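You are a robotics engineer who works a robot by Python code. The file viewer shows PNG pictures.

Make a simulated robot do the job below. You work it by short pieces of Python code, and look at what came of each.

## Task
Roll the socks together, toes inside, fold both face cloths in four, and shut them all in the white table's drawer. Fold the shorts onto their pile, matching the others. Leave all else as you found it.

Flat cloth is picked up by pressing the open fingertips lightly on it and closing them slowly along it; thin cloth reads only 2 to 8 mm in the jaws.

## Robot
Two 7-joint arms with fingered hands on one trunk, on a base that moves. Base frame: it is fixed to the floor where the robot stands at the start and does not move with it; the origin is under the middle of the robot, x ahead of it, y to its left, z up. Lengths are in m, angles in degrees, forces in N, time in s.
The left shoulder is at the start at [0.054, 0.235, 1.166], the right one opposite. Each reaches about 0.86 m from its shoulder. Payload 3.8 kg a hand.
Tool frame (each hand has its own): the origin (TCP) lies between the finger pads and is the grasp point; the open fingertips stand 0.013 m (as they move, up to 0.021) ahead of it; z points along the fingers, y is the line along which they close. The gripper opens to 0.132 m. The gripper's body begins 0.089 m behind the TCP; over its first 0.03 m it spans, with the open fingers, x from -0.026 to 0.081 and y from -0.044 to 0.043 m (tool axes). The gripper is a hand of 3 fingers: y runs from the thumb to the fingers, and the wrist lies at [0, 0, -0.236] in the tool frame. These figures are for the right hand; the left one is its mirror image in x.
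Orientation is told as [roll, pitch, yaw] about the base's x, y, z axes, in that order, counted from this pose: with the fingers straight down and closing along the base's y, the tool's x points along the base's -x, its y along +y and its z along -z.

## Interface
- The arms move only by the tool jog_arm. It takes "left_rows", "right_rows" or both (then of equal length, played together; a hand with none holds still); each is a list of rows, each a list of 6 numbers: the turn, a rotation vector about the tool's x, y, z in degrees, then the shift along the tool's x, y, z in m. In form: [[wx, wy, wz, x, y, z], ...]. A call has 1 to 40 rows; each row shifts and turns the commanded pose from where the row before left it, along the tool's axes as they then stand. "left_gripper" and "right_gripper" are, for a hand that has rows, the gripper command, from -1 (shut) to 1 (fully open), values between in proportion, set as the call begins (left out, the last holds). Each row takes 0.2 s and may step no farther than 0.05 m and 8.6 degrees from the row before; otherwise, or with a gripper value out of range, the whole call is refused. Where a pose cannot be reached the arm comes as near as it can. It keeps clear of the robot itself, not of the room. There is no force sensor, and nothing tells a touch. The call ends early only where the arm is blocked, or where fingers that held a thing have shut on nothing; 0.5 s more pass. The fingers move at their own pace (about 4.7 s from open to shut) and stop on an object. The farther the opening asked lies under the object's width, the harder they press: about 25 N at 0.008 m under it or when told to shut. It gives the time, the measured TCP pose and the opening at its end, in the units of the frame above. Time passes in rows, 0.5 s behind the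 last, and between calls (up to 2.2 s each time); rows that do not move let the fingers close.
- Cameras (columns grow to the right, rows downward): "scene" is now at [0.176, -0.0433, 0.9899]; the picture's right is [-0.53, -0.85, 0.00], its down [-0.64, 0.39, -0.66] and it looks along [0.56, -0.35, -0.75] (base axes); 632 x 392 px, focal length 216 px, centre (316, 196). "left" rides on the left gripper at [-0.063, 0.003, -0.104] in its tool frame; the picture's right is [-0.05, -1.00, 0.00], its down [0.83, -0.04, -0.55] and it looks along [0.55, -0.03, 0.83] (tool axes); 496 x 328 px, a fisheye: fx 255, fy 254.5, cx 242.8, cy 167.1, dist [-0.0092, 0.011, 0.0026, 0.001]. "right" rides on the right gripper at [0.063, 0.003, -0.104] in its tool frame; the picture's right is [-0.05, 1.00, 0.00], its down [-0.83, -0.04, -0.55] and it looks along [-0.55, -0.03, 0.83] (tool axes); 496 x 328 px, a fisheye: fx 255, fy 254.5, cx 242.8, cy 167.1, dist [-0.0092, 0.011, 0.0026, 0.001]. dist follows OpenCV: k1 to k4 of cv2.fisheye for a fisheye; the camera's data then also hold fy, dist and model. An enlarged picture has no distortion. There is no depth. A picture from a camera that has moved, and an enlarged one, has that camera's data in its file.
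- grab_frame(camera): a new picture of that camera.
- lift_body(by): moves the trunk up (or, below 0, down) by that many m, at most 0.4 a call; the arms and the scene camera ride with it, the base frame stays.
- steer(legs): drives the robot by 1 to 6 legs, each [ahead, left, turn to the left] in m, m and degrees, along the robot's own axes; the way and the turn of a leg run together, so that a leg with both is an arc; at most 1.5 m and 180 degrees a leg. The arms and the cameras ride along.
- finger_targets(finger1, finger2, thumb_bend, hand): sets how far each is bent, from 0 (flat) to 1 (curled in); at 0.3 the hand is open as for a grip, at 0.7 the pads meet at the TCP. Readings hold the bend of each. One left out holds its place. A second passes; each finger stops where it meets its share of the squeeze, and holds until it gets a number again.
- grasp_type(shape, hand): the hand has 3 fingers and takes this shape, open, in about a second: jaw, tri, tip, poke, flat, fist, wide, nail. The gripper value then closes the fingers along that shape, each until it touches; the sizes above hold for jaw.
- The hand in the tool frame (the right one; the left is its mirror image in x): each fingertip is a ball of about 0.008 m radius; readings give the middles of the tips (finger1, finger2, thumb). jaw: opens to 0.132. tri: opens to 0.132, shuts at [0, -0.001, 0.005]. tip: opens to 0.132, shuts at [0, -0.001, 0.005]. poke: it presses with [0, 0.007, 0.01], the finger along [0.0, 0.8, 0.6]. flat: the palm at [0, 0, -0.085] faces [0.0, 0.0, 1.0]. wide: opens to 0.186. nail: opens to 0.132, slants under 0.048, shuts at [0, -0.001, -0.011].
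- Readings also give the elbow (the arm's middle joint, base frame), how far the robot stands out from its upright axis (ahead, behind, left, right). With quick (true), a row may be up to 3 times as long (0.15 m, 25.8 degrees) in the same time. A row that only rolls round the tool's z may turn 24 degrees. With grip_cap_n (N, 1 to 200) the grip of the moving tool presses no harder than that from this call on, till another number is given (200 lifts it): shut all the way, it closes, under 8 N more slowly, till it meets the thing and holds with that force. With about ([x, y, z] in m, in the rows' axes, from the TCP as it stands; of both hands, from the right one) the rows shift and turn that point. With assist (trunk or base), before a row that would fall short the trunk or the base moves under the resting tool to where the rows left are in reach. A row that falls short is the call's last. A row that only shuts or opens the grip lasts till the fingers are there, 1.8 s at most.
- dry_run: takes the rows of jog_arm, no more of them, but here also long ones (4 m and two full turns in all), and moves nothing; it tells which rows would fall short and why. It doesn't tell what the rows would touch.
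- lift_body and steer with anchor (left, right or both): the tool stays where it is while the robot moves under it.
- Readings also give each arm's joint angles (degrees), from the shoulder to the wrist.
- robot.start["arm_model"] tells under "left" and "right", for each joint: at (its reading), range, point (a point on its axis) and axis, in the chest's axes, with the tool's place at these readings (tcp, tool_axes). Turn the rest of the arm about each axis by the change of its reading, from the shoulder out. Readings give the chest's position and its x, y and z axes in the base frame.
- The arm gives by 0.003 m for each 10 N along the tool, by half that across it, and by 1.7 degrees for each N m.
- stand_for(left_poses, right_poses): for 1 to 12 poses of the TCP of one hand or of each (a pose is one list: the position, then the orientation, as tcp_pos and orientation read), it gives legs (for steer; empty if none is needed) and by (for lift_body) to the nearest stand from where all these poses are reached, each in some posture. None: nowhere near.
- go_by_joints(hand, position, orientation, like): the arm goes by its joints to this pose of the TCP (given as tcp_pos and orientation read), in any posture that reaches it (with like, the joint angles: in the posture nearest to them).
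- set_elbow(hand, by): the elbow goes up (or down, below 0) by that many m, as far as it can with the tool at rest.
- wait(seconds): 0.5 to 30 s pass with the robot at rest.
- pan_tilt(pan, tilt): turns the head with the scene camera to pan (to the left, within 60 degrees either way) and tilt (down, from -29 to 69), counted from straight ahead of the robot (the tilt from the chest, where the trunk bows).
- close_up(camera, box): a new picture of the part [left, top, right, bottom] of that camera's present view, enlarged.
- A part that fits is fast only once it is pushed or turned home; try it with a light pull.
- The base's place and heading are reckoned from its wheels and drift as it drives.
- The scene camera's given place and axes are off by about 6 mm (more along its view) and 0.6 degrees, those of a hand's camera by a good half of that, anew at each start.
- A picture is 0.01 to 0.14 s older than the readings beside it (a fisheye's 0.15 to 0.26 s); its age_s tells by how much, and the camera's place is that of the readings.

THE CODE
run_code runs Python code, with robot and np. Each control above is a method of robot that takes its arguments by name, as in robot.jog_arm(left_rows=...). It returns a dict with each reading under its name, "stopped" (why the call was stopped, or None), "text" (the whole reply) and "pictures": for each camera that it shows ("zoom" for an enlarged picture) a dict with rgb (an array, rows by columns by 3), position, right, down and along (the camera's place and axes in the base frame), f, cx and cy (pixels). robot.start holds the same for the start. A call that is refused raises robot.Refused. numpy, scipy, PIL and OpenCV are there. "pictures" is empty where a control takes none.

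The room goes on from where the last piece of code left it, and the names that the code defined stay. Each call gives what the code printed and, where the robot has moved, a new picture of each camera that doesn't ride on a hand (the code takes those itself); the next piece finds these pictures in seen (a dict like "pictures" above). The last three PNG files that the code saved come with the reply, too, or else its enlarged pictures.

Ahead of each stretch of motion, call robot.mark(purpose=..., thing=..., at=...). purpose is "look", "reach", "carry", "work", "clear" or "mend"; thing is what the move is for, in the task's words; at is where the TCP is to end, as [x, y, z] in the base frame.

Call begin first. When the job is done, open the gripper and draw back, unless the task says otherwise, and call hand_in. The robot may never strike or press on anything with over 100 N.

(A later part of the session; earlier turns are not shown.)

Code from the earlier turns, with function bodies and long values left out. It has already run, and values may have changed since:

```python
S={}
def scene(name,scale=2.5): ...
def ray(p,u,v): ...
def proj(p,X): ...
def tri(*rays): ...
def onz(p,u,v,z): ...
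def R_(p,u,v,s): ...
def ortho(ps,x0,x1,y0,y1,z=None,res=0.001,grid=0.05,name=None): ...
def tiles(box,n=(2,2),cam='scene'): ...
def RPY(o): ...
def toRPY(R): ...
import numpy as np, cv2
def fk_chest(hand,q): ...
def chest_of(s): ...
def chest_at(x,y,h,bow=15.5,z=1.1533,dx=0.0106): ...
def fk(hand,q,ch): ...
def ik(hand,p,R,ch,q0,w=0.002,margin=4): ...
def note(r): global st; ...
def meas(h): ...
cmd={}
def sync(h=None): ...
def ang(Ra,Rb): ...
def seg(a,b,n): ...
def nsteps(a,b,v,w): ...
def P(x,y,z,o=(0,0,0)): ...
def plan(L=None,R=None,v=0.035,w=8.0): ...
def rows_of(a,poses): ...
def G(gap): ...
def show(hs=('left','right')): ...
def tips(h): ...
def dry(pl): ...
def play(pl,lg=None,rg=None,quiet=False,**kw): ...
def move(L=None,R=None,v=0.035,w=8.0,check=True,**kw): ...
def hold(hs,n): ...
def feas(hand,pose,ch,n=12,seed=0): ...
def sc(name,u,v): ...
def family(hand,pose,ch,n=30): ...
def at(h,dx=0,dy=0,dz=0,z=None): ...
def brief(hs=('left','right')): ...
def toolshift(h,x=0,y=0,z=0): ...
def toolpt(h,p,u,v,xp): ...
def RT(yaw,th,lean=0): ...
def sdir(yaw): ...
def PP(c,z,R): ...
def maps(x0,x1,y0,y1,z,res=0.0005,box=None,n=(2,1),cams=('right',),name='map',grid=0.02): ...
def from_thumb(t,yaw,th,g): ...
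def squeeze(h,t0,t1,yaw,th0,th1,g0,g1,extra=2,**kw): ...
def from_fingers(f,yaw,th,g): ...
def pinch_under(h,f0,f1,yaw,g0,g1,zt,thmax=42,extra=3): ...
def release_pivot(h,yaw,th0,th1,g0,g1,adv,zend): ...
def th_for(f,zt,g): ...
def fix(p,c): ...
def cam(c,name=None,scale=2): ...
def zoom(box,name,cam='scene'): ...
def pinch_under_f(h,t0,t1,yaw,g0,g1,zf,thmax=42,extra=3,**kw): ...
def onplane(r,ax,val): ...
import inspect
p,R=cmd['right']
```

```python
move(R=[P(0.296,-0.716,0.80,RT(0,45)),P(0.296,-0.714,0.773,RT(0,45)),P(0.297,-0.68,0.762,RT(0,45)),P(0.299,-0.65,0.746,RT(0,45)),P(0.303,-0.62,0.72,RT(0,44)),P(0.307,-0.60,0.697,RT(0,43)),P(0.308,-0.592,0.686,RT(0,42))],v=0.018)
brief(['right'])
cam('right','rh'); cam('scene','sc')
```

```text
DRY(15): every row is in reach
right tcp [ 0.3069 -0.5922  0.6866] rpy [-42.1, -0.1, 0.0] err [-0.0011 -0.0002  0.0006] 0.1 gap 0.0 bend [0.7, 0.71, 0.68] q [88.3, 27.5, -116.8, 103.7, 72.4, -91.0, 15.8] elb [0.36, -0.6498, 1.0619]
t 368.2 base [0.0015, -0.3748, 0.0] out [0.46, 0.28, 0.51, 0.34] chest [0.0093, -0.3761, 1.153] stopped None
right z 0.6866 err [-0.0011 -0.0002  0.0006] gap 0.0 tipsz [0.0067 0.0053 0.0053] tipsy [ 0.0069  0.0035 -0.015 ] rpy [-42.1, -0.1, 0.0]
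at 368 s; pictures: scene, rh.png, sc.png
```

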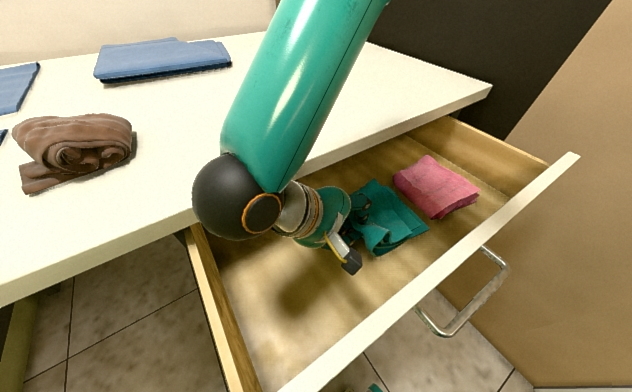

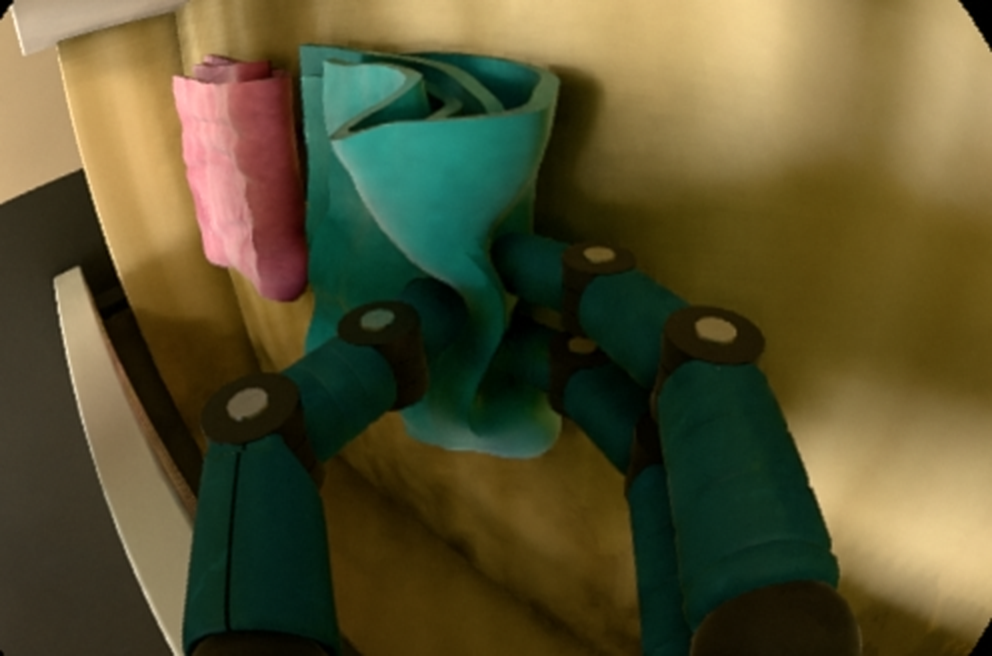

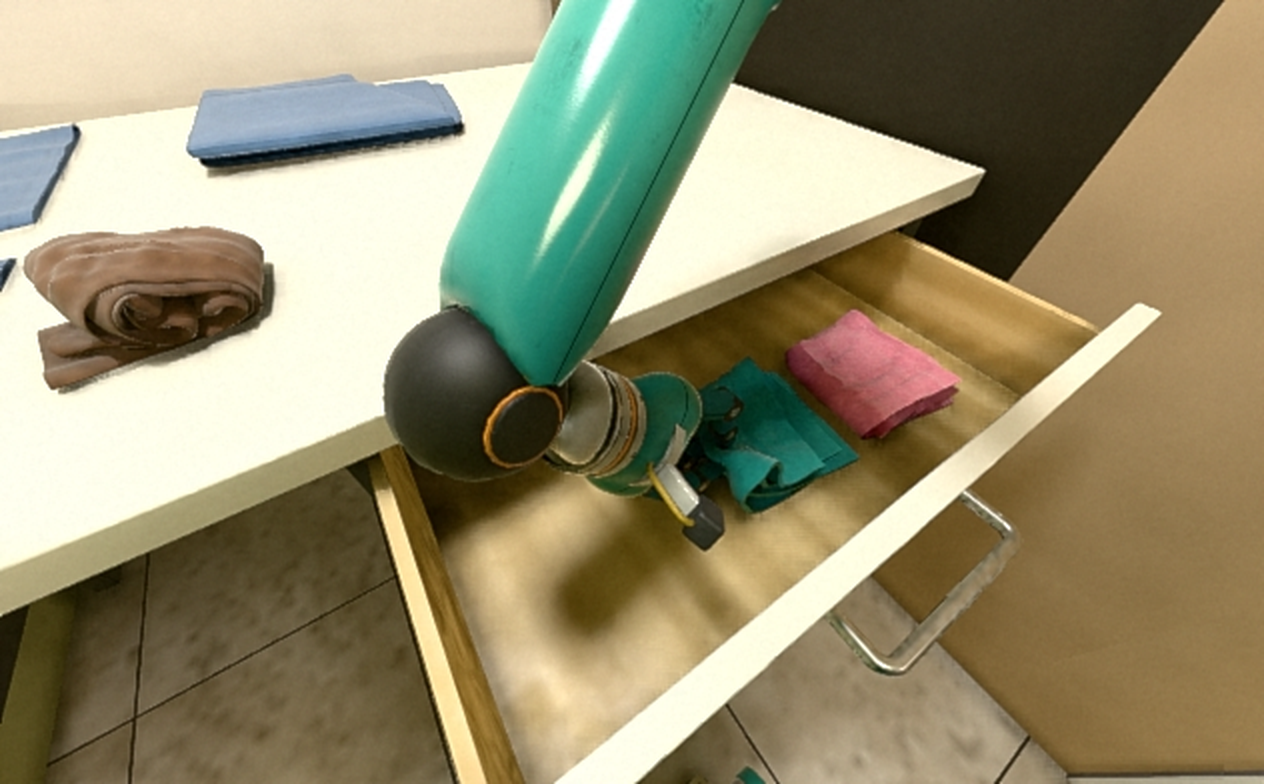

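```python
robot.mark(purpose='clear',thing='teal face cloth',at=[0.30,-0.555,0.74])
release_pivot('right',0,42,5,0.0,0.046,0.006,0.687)
p,R=cmd['right']; print(p)
move(R=[P(0.300,p[1]+0.008,0.74,RT(0,8))],v=0.03)
cam('right','rh'); zoom([320,150,470,270],'z')
maps(0.20,0.44,-0.78,-0.48,0.68,res=0.0006,name='map1')
```

```text
thumb [ 0.308 -0.601  0.688] [ 0.308 -0.595  0.687] finger z [np.float64(0.678), np.float64(0.676), np.float64(0.674), np.float64(0.673), np.float64(0.673), np.float64(0.673), np.float64(0.674), np.float64(0.676), np.float64(0.678), np.float64(0.681)]
DRY(10): every row is in reach
right tcp [ 0.307  -0.5641  0.6889] rpy [-5.0, 0.2, 0.0] err [-0.001  -0.0004  0.0001] 0.2 gap 0.0459 bend [0.56, 0.56, 0.56] q [87.3, 52.7, -112.9, 122.0, 56.7, -59.9, 10.2] elb [0.3281, -0.7779, 1.1091]
t 370.7 base [0.0015, -0.3748, 0.0] out [0.46, 0.28, 0.51, 0.48] chest [0.0094, -0.3762, 1.1528] stopped None
[ 0.308  -0.5637  0.6888]
DRY(2): every row is in reach
right tcp [ 0.2983 -0.5563  0.7402] rpy [-8.2, 0.0, 0.1] err [-0.0017 -0.0006  0.0002] 0.2 gap 0.0459 bend [0.56, 0.56, 0.56] q [92.9, 53.1, -110.4, 129.1, 62.4, -67.5, 13.4] elb [0.336, -0.7699, 1.1379]
t 371.6 base [0.0015, -0.3748, 0.0] out [0.46, 0.28, 0.51, 0.47] chest [0.0094, -0.3762, 1.1527] stopped None
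at 372 s; pictures: scene, rh.png, z.png, map1.png
```

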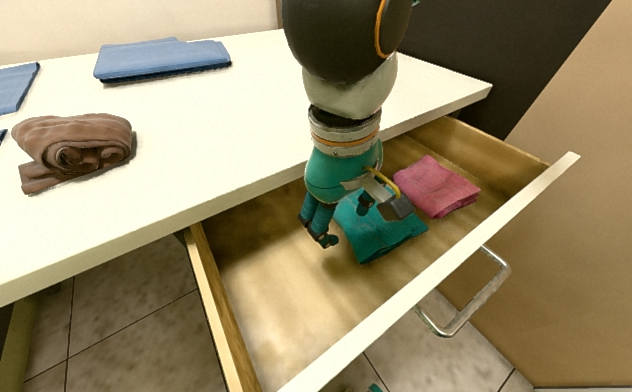

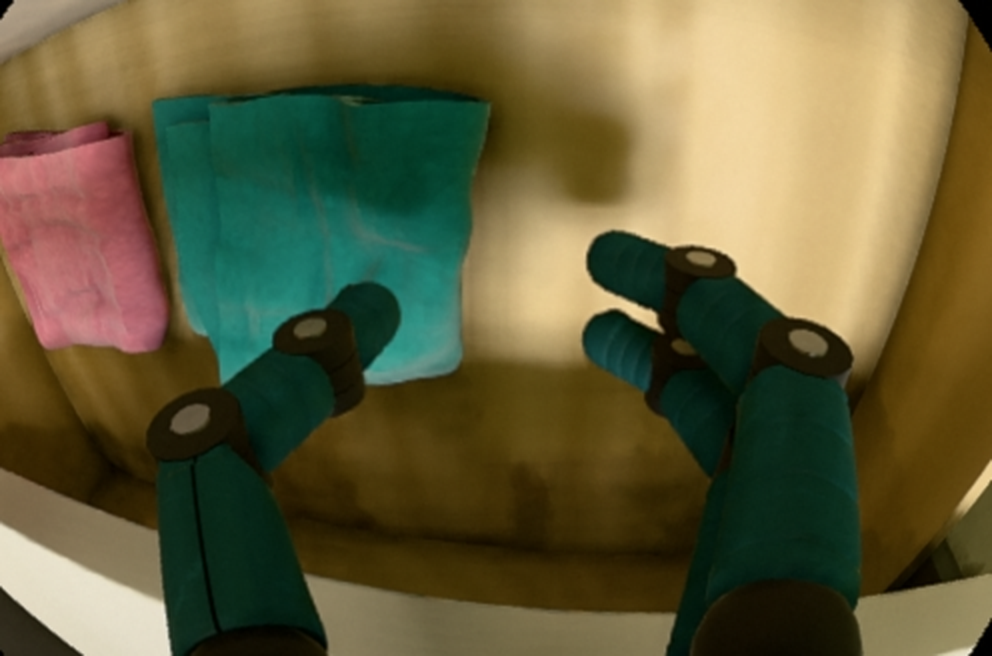

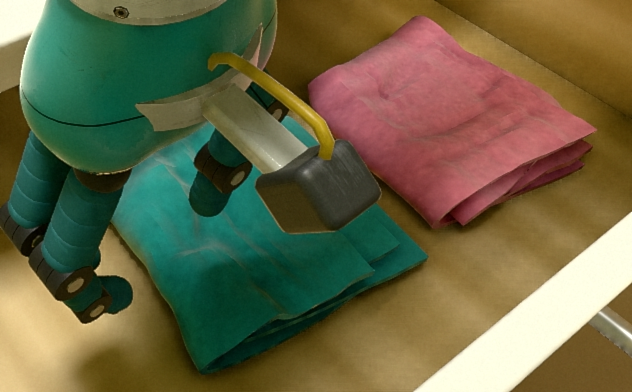

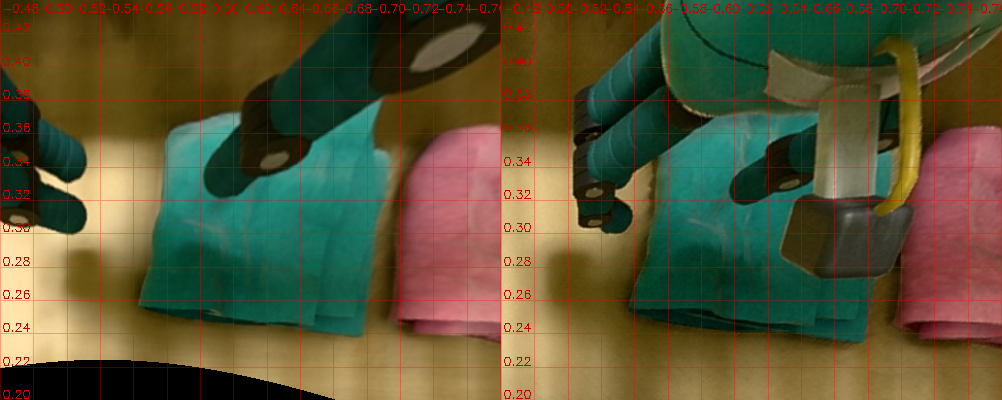

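```python
z1=zoom([320,150,470,270],None)
for a,b in [((212,103),(374,270)),((166,124),(398,248)),((153,101),(428,258)),((489,103),(199,366))]:
    print(tri(R_(S['rh'],*a,2),R_(z1,*b,1)))
z2=zoom([380,200,440,250],'z2')
z3=zoom([60,30,160,110],'z3',cam='right')
```

```text
(array([ 0.2451, -0.6668,  0.6799]), [0.0006, 0.0006])
(array([ 0.2491, -0.6959,  0.6737]), [0.0013, 0.0013])
(array([ 0.2387, -0.7167,  0.658 ]), [0.0005, 0.0005])
(array([ 0.2595, -0.5648,  0.6659]), [0.0009, 0.0009])
at 372 s; pictures: z2.png, z3.png
```

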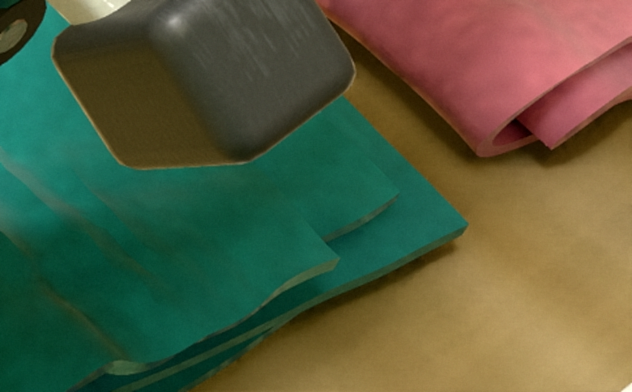

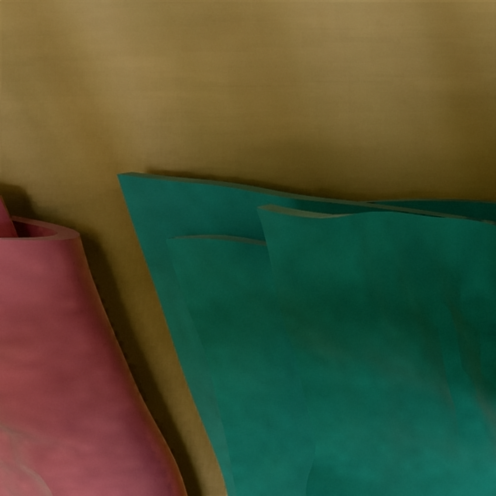

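```python
robot.mark(purpose='mend',thing='teal face cloth',at=[0.285,-0.68,0.695])
Rs=RT(0,22,7)
def ff(f,R,g=0.046): return (np.array(f)-R@np.array([0,g/2+0.008,0.005]),R)
move(R=[ff([0.288,-0.59,0.715],Rs),ff([0.285,-0.612,0.695],Rs),ff([0.285,-0.614,0.681],Rs)],v=0.02,quiet=True)
brief(['right']); print(tips('right'))
cam('right','rh'); zoom([320,150,470,270],'z')
```

```text
DRY(7): every row is in reach
right z 0.6977 err [-0.0008 -0.0009  0.0006] gap 0.0459 tipsz [0.0052 0.0047 0.0041] tipsy [ 0.0316  0.0306 -0.033 ] rpy [-21.9, 6.9, -0.1]
[[ 0.2722 -0.6144  0.6827]
 [ 0.2962 -0.6152  0.6806]
 [ 0.2866 -0.6739  0.7062]]
at 373 s; pictures: scene, rh.png, z.png
```

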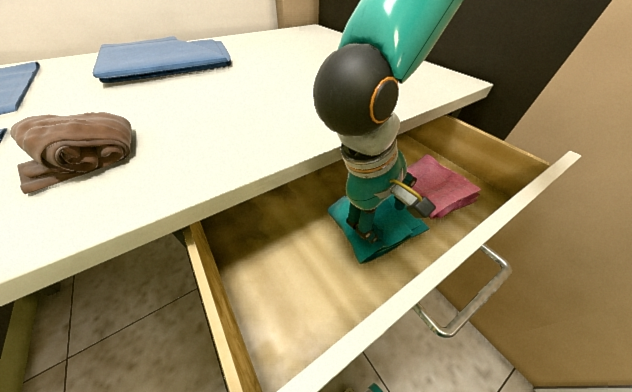

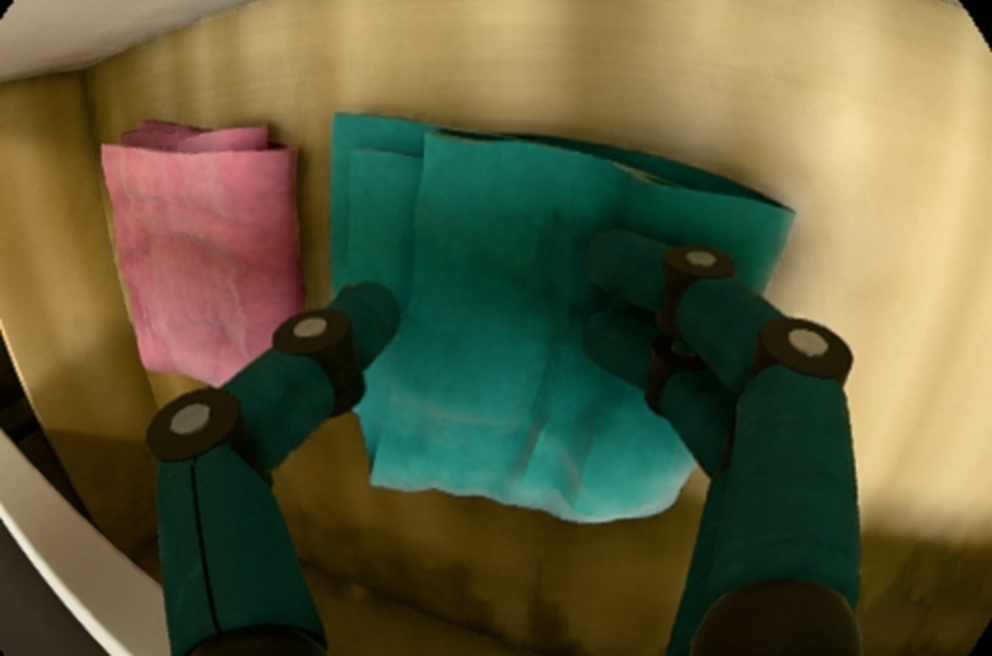

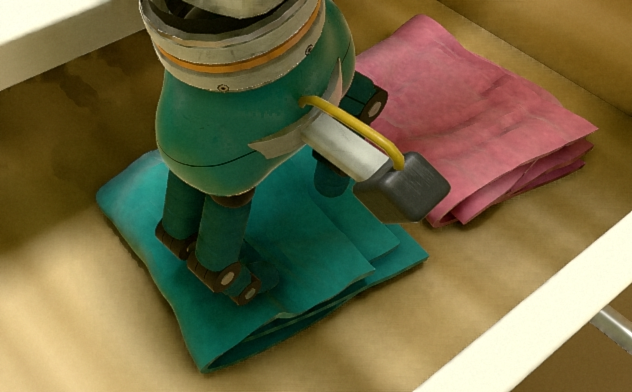

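```python
move(R=[ff([0.285,-0.617,0.678],Rs),ff([0.284,-0.640,0.678],Rs)],v=0.007,quiet=True)
brief(['right']); print(tips('right'))
cam('right','rh'); z1=zoom([320,150,470,270],'z')
```

```text
DRY(5): every row is in reach
right z 0.6946 err [-0.0008 -0.0011  0.0005] gap 0.0459 tipsz [0.0052 0.0047 0.0041] tipsy [ 0.0316  0.0306 -0.033 ] rpy [-21.9, 6.8, -0.1]
[[ 0.2713 -0.6406  0.6795]
 [ 0.2952 -0.6414  0.6775]
 [ 0.2856 -0.7001  0.7031]]
at 375 s; pictures: scene, rh.png, z.png
```

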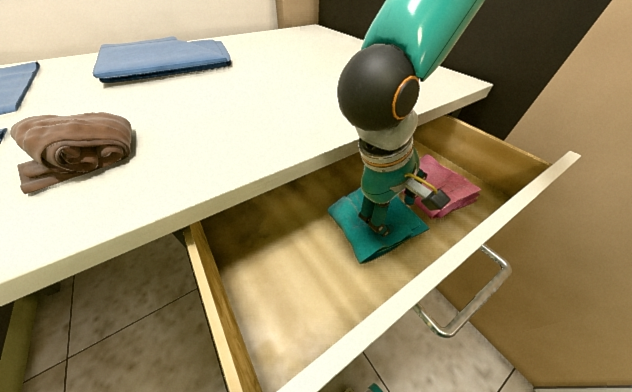

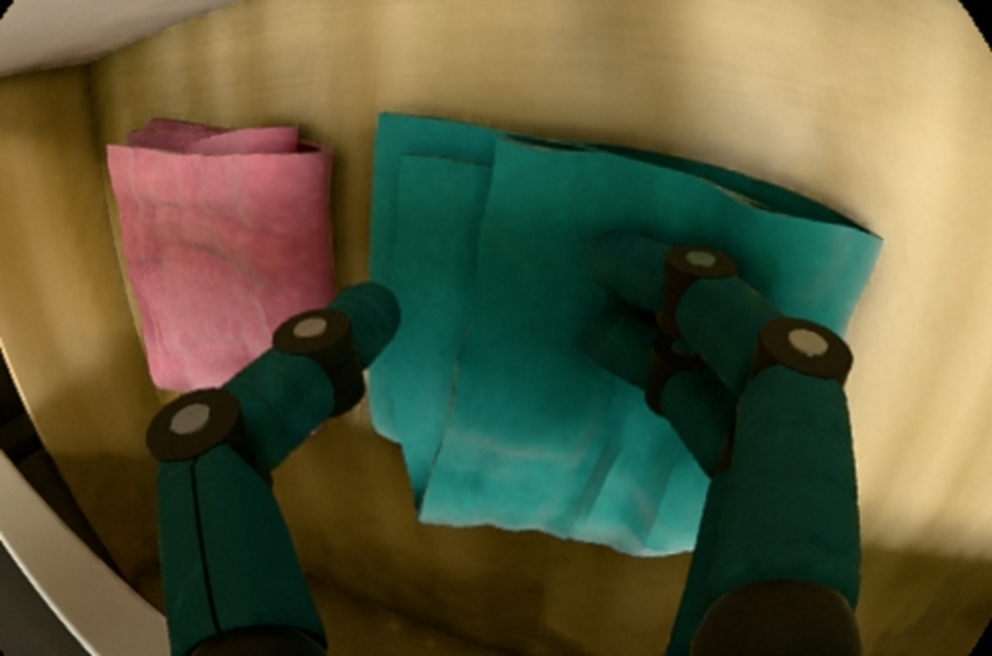

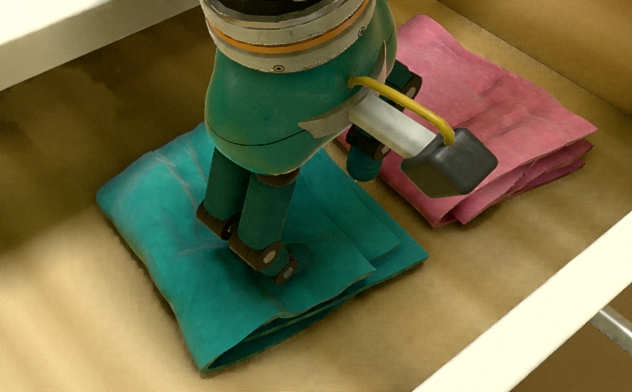

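```python
move(R=[ff([0.284,-0.640,0.671],Rs)],v=0.005,quiet=True)
brief(['right']); print(tips('right'))
z1=zoom([350,200,430,260],'z')
```

```text
DRY(2): every row is in reach
right z 0.6882 err [-0.0008 -0.0007  0.0011] gap 0.0459 tipsz [0.0052 0.0047 0.0041] tipsy [ 0.0316  0.0306 -0.033 ] rpy [-21.9, 6.8, 0.0]
[[ 0.2712 -0.6402  0.6731]
 [ 0.2951 -0.641   0.6711]
 [ 0.2856 -0.6997  0.6967]]
at 375 s; pictures: scene, z.png
```

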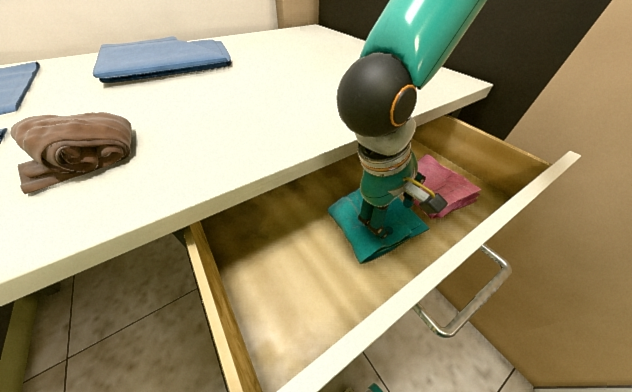

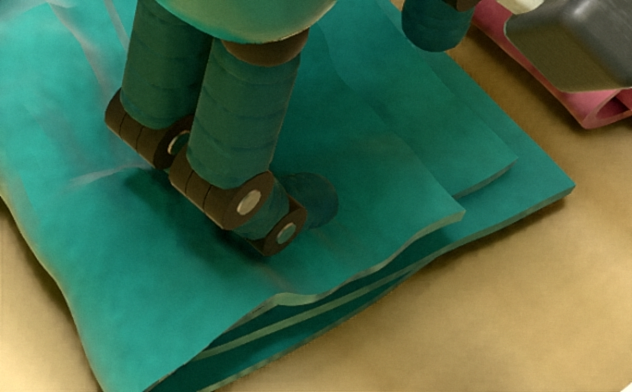

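```python
move(R=[ff([0.284,-0.643,0.669],Rs),ff([0.283,-0.662,0.669],Rs)],v=0.006,quiet=True)
brief(['right']); print(tips('right'))
cam('right','rh'); z1=zoom([320,150,470,270],'z')
```

```text
DRY(5): every row is in reach
right z 0.6862 err [-0.0011  0.0003  0.0011] gap 0.0464 tipsz [0.0052 0.0047 0.0041] tipsy [ 0.0316  0.0306 -0.033 ] rpy [-22.1, 7.1, -0.1]
[[ 0.2699 -0.6613  0.6711]
 [ 0.2938 -0.662   0.669 ]
 [ 0.2843 -0.7207  0.6948]]
at 377 s; pictures: scene, rh.png, z.png
```

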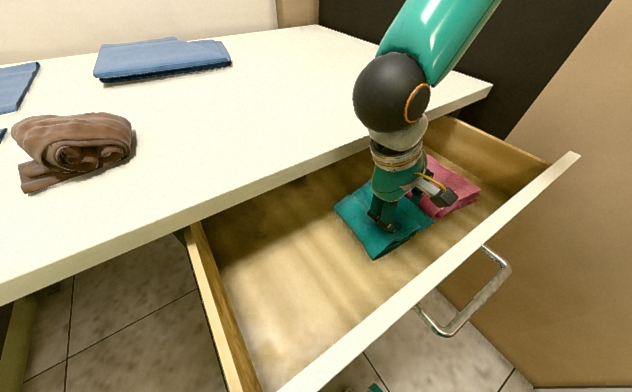

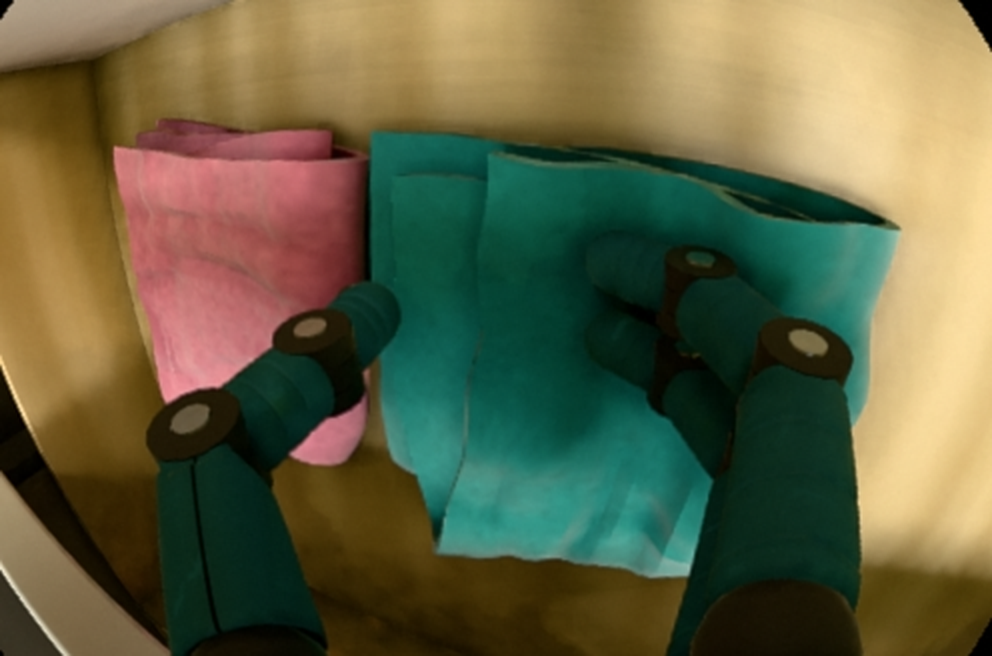

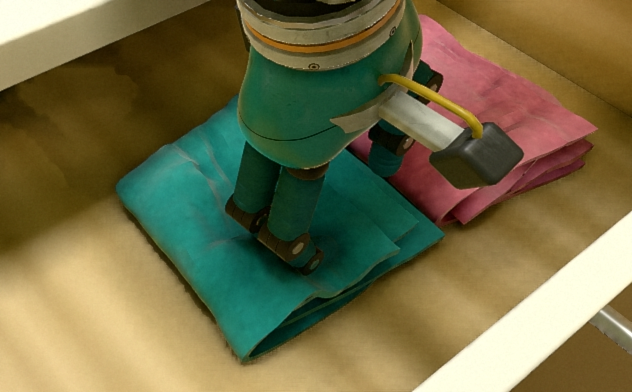

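```python
for a,b in [((489,153),(400,251)),((393,177),(419,224)),((372,132),(444,238)),((900,229),(245,361))]:
    print(tri(R_(S['rh'],*a,2),R_(z1,*b,1)))
z2=zoom([375,185,445,245],'z2')
z3=zoom([160,50,330,290],'z3',cam='right')
```

```text
(array([ 0.2471, -0.6951,  0.6706]), [0.0001, 0.0001])
(array([ 0.2568, -0.733 ,  0.6553]), [0.0005, 0.0005])
(array([ 0.2442, -0.7477,  0.6437]), [0.0003, 0.0003])
(array([ 0.2526, -0.5887,  0.6565]), [0.0011, 0.0011])
at 377 s; pictures: z2.png, z3.png
```

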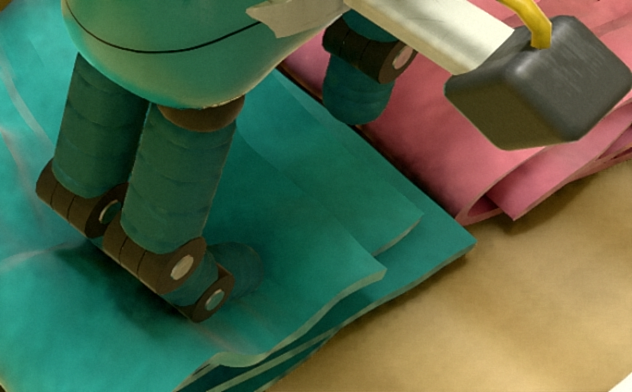

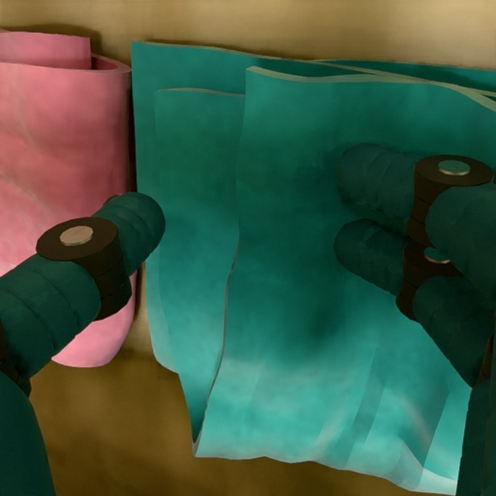

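```python
f0=np.array([0.283,-0.662,0.6692])
n=9; ps=[]
zt=[0.688,0.680,0.673,0.669,0.668,0.668,0.668,0.668,0.668]
for k in range(1,n+1):
    g=0.046*(1-k/n); th=np.degrees(np.arcsin((zt[k-1]-f0[2])/(g+0.017)))
    ps.append(ff(f0,RT(0,th,7-4*k/n),g)); print(round(g,3),round(th,1),end='; ')
out=[];a=cmd['right']
for b in ps:
    k=nsteps(a,b,0.04,8.4); out+=seg(a,b,k); a=b
out+=[out[-1]]*3
pl={'right':out}
if dry(pl): play(pl,rg=G(0.0),grip_cap_n=12)
brief(['right']); print(tips('right'))
cam('right','rh'); z1=zoom([320,150,470,270],'z')
```

```text
0.041 19.0; 0.036 11.8; 0.031 4.6; 0.026 -0.3; 0.02 -1.8; 0.015 -2.1; 0.01 -2.5; 0.005 -3.1; 0.0 -4.0; DRY(12): every row is in reach
right tcp [ 0.2821 -0.67    0.6752] rpy [4.1, 3.0, 0.2] err [-0.0011  0.0003  0.0016] 0.2 gap 0.0 bend [0.71, 0.71, 0.7] q [82.2, 74.4, -119.2, 121.9, 56.7, -39.1, -11.2] elb [0.249, -0.8709, 1.142]
t 379.8 base [0.0015, -0.3748, 0.0] out [0.46, 0.28, 0.51, 0.58] chest [0.0092, -0.3761, 1.1527] stopped None
right z 0.6752 err [-0.0011  0.0003  0.0016] gap 0.0 tipsz [0.0063 0.005  0.0052] tipsy [ 0.004   0.005  -0.0109] rpy [4.1, 3.0, 0.2]
[[ 0.2697 -0.6656  0.6698]
 [ 0.2934 -0.6646  0.67  ]
 [ 0.2816 -0.6805  0.6693]]
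at 380 s; pictures: scene, rh.png, z.png
```

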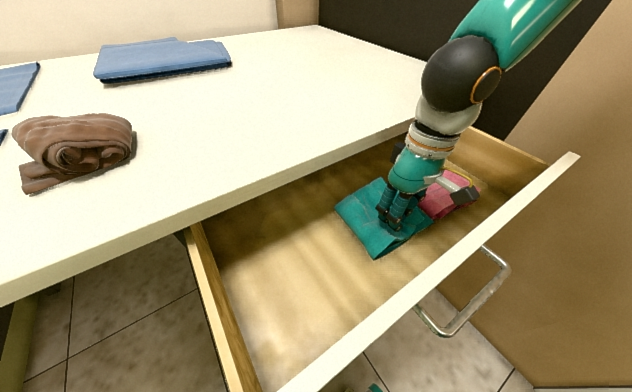

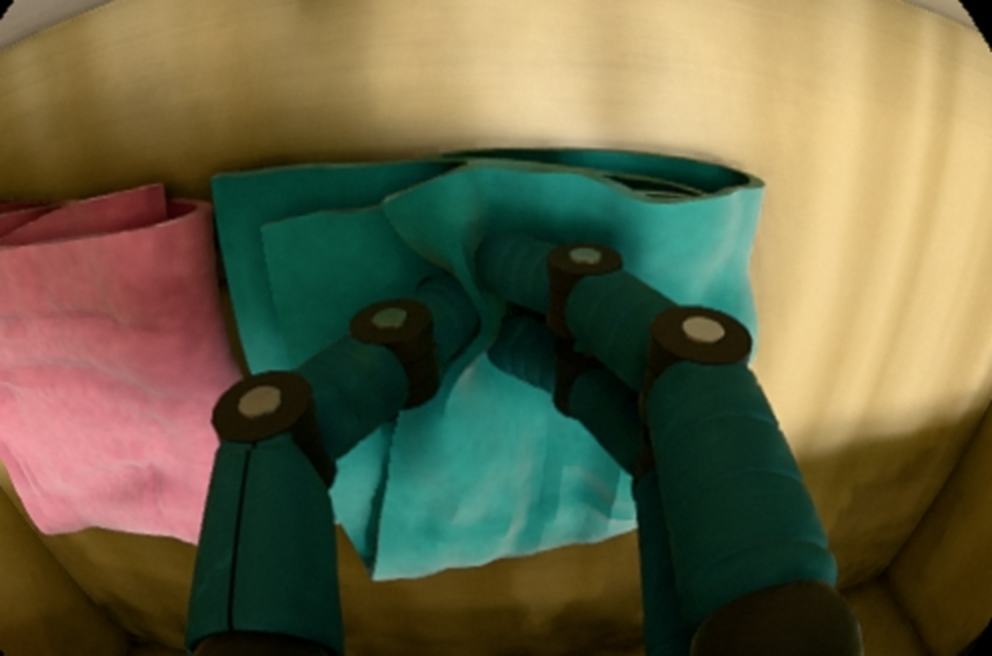

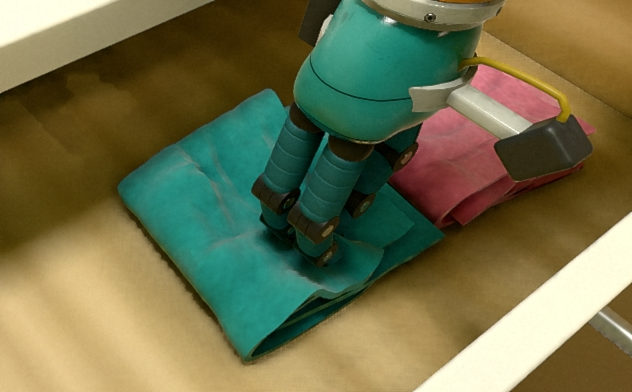

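```python
move(R=[P(0.284,-0.672,0.700,RT(0,-10,4)),P(0.285,-0.695,0.706,RT(0,-16,4)),P(0.284,-0.712,0.697,RT(0,-22,4))],v=0.009,quiet=True)
brief(['right']); print(tips('right'))
cam('right','rh'); z1=zoom([320,150,470,270],'z')
```

```text
DRY(9): every row is in reach
right z 0.6979 err [-0.0004 -0.0003  0.0009] gap 0.0 tipsz [0.0063 0.0066 0.005 ] tipsy [ 0.004   0.0049 -0.0112] rpy [21.8, 3.9, 0.1]
[[ 0.2712 -0.7063  0.6944]
 [ 0.295  -0.7053  0.6928]
 [ 0.2833 -0.7208  0.6891]]
at 382 s; pictures: scene, rh.png, z.png
```

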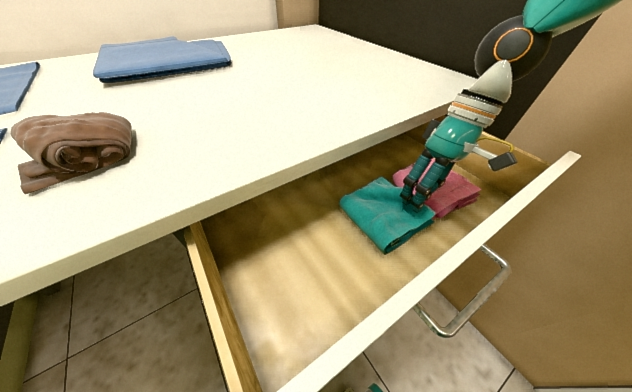

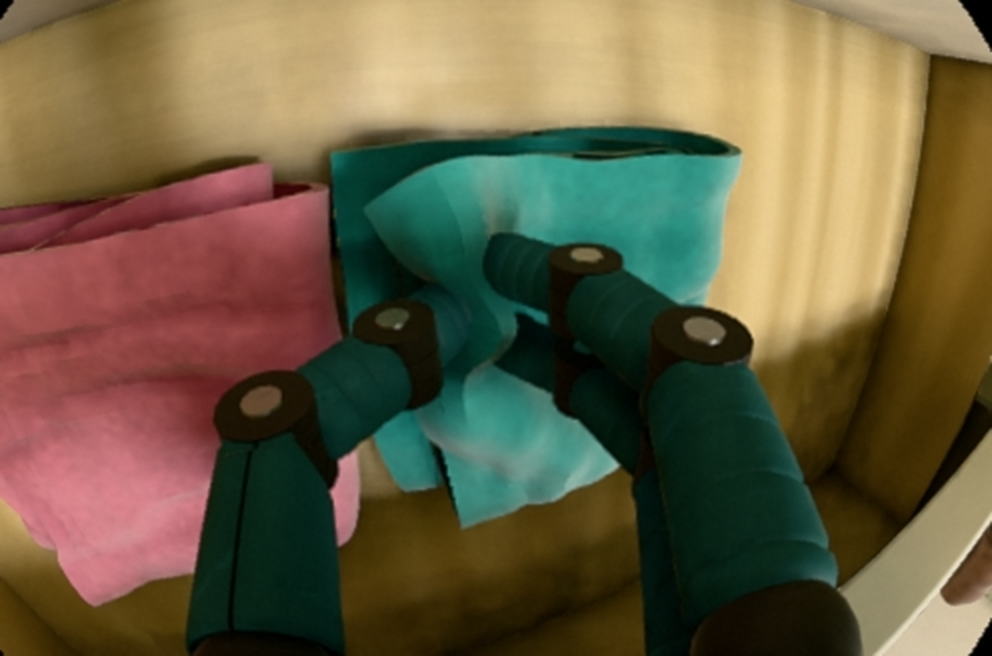

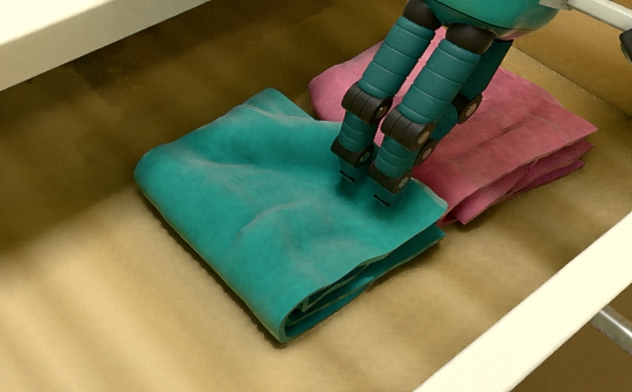

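```python
robot.mark(purpose='clear',thing='teal face cloth',at=[0.295,-0.73,0.745])
n=8; ps=[]
for k in range(1,n+1):
    s=k/n; g=0.04*np.clip((k-1)/(n-1),0,1)
    f=np.array([0.283,-0.707-0.002*s,0.692-0.004*s])
    ps.append(ff(f,RT(0,-22+28*min(1,s*1.3),4),g))
pl={'right':ps}
if dry(pl): play(pl,rg=G(0.04),quiet=True)
print(tips('right'))
move(R=[P(0.296,-0.725,0.75,RT(0,8,2))],v=0.03)
cam('right','rh'); z1=zoom([320,150,470,270],'z')
```

```text
DRY(8): every row is in reach
[[ 0.2709 -0.7094  0.6891]
 [ 0.2938 -0.7093  0.688 ]
 [ 0.2825 -0.7661  0.6954]]
DRY(2): every row is in reach
right tcp [ 0.2946 -0.7251  0.7506] rpy [-8.0, 1.9, -0.2] err [-0.0014 -0.0001  0.0006] 0.2 gap 0.0416 bend [0.58, 0.58, 0.57] q [90.9, 84.9, -117.0, 130.7, 61.8, -56.9, -15.8] elb [0.217, -0.8911, 1.191]
t 385.0 base [0.0015, -0.3748, 0.0] out [0.46, 0.28, 0.51, 0.59] chest [0.0101, -0.3762, 1.1516] stopped None
at 385 s; pictures: scene, rh.png, z.png
```

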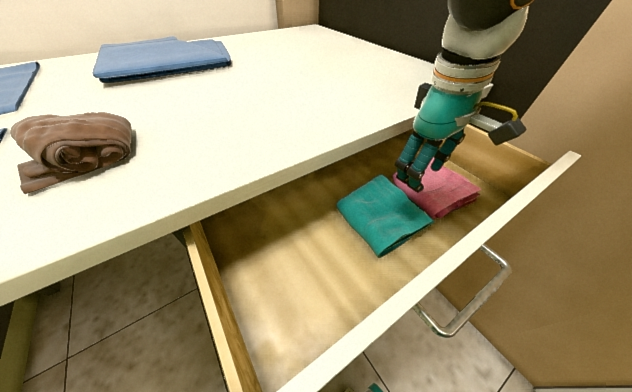

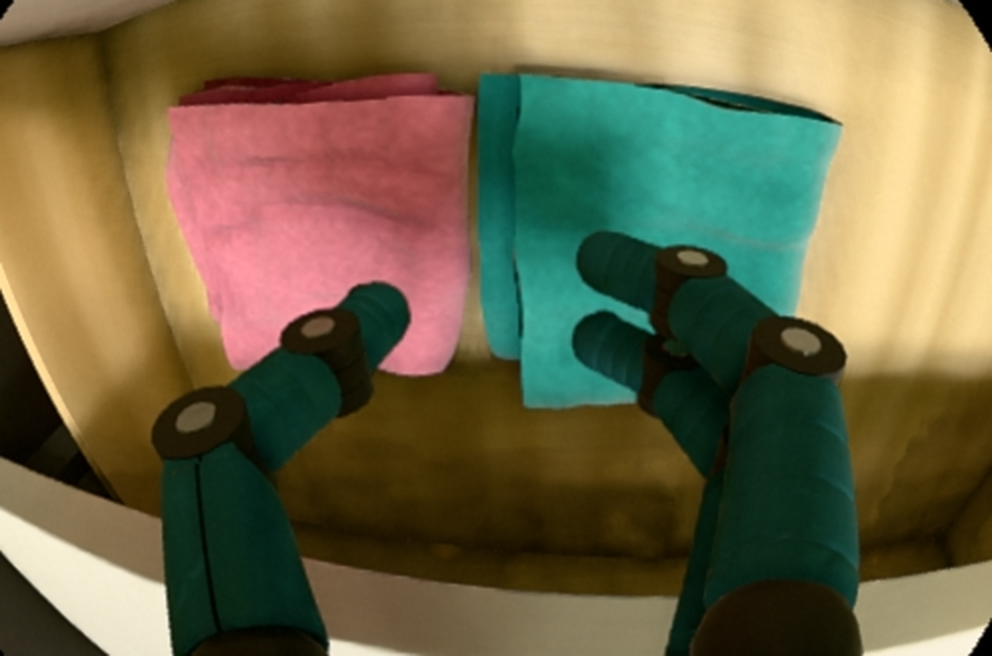

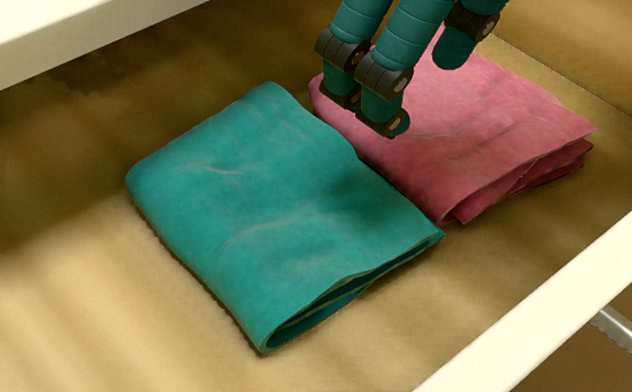

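```python
p=S['rh']
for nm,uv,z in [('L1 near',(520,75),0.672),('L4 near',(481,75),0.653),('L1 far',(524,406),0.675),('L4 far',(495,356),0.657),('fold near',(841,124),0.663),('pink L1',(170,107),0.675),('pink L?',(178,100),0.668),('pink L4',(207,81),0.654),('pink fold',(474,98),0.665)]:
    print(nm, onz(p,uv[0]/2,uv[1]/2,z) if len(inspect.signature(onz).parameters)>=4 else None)
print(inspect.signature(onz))
z2=zoom([370,195,450,260],'z2')
zoom([0,95,150,205],'z3')
maps(0.46,0.68,-0.42,-0.20,0.83,res=0.0005,cams=('left',),name='map2')
```

```text
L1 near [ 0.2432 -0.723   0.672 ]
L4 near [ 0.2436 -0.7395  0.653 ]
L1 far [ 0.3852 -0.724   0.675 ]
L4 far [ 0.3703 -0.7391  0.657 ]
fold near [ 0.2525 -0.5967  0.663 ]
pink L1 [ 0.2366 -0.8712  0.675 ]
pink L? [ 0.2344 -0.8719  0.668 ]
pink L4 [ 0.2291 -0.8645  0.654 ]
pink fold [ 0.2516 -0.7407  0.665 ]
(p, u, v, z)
at 385 s; pictures: z2.png, z3.png, map2.png
```

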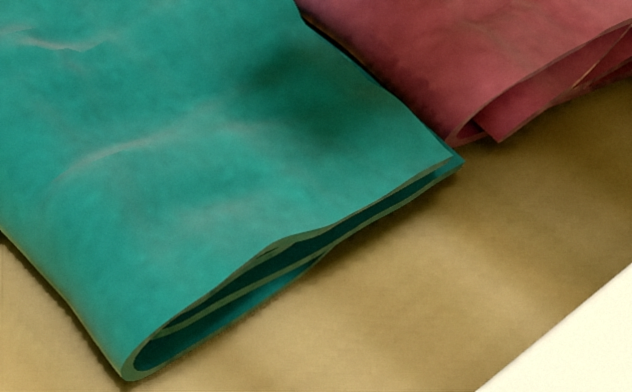

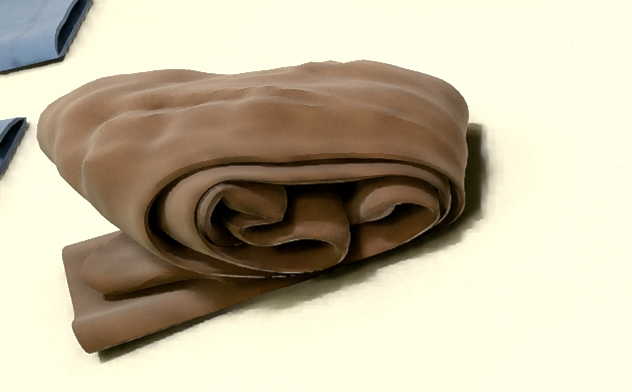

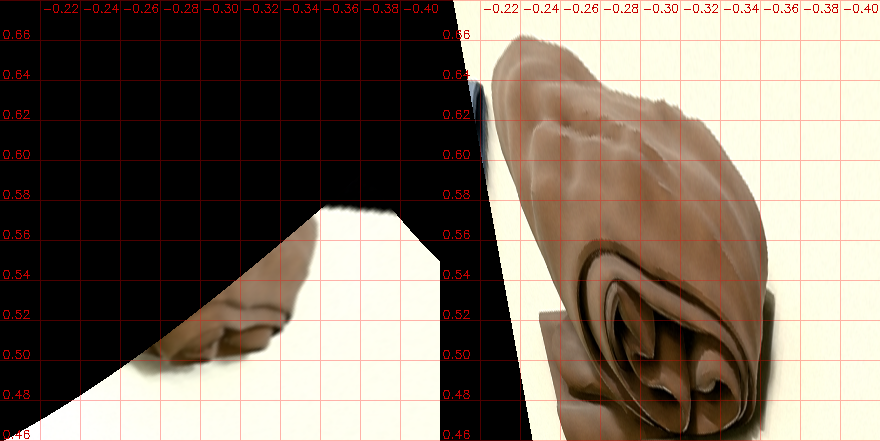

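```python
robot.mark(purpose='reach',thing='sock roll',at=[0.56,-0.30,0.817])
move(R=[P(0.303,-0.70,0.835,RT(2,6)),P(0.345,-0.63,0.882,RT(5,4)),P(0.48,-0.43,0.90,RT(11,2)),P(0.56,-0.305,0.895,RT(15,0))],v=0.04,rg=1.0,grip_cap_n=8)
maps(0.46,0.68,-0.42,-0.18,0.83,res=0.0005,name='map2')
cam('right','rh')
```

```text
DRY(17): every row is in reach
right tcp [ 0.5599 -0.3052  0.8942] rpy [-0.1, 0.2, 15.0] err [-0.0001 -0.0002 -0.0008] 0.2 gap 0.1315 bend [0.3, 0.3, 0.3] q [112.0, 13.6, -92.9, 47.1, 106.8, -78.9, -50.3] elb [0.3679, -0.5271, 1.1809]
t 389.5 base [0.0015, -0.3748, 0.0] out [0.61, 0.28, 0.51, 0.31] chest [0.0099, -0.3762, 1.152] stopped None
at 390 s; pictures: scene, map2.png, rh.png
```

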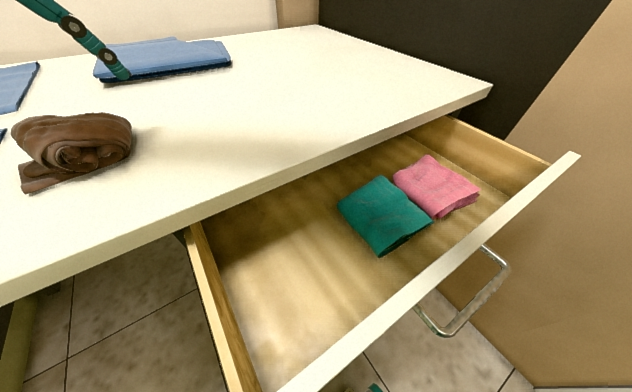

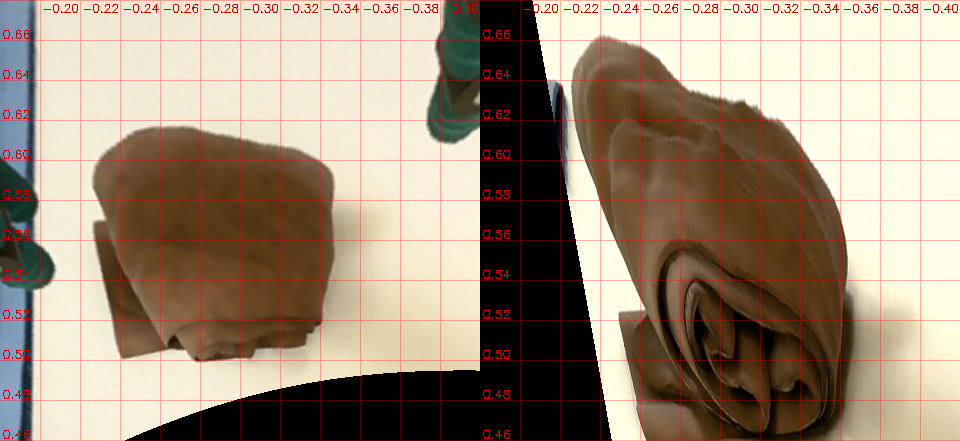

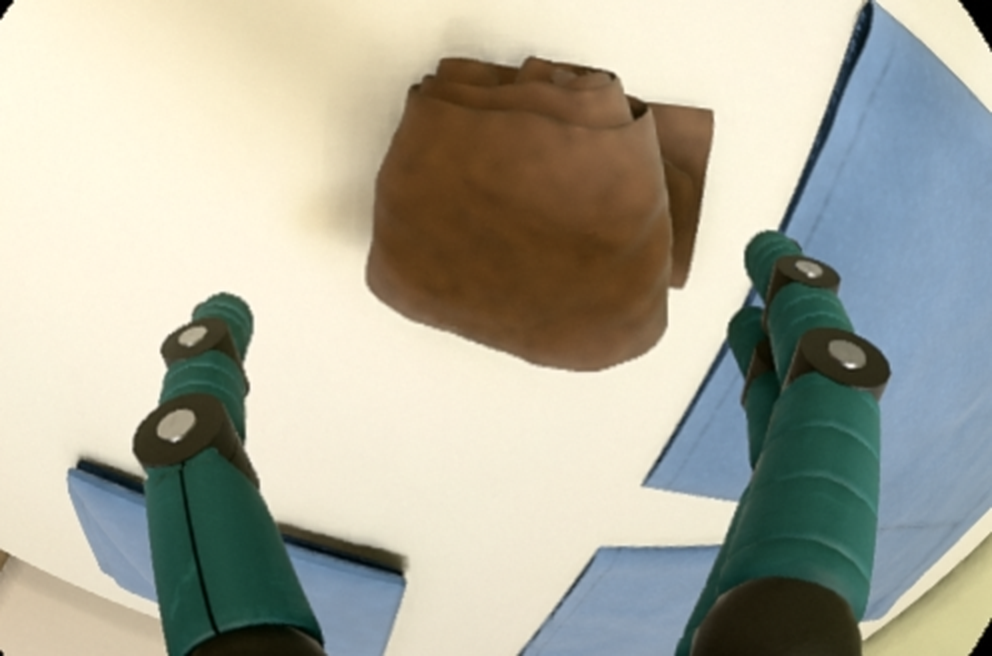

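```python
move(R=[P(0.556,-0.286,0.865,RT(8,0)),P(0.555,-0.285,0.83,RT(7,0)),P(0.555,-0.285,0.8168,RT(7,1))],v=0.02,quiet=True)
brief(['right']); print(tips('right'))
p,R=cmd['right']
pl={'right':[(p,R)]*15}
play(pl,rg=G(0.052),grip_cap_n=10)
brief(['right']); print(tips('right'))
cam('right','rh'); zoom([0,60,180,205],'z3')
```

```text
DRY(5): every row is in reach
right z 0.8173 err [-0.0001 -0.0001  0.0005] gap 0.1315 tipsz [0.0049 0.0047 0.004 ] tipsy [ 0.0742  0.0735 -0.0754] rpy [-0.7, 0.0, 7.0]
[[ 0.5343 -0.2129  0.8115]
 [ 0.5583 -0.2107  0.8117]
 [ 0.5638 -0.36    0.8142]]
right tcp [ 0.5546 -0.2845  0.8184] rpy [-1.0, -0.1, 7.1] err [-0.0004  0.0005  0.0016] 0.1 gap 0.0365 bend [0.6, 0.59, 0.59] q [105.2, 3.8, -94.0, 35.3, 102.8, -75.2, -45.2] elb [0.3519, -0.4891, 1.1268]
t 395.9 base [0.0015, -0.3748, 0.0] out [0.6, 0.28, 0.51, 0.32] chest [0.0095, -0.3761, 1.152] stopped None
right z 0.8184 err [-0.0004  0.0005  0.0016] gap 0.0365 tipsz [0.0051 0.0049 0.004 ] tipsy [ 0.0247  0.0265 -0.0289] rpy [-1.0, -0.1, 7.1]
[[ 0.5397 -0.2616  0.8128]
 [ 0.5634 -0.2568  0.8131]
 [ 0.5581 -0.3133  0.8149]]
at 396 s; pictures: scene, rh.png, z3.png
```

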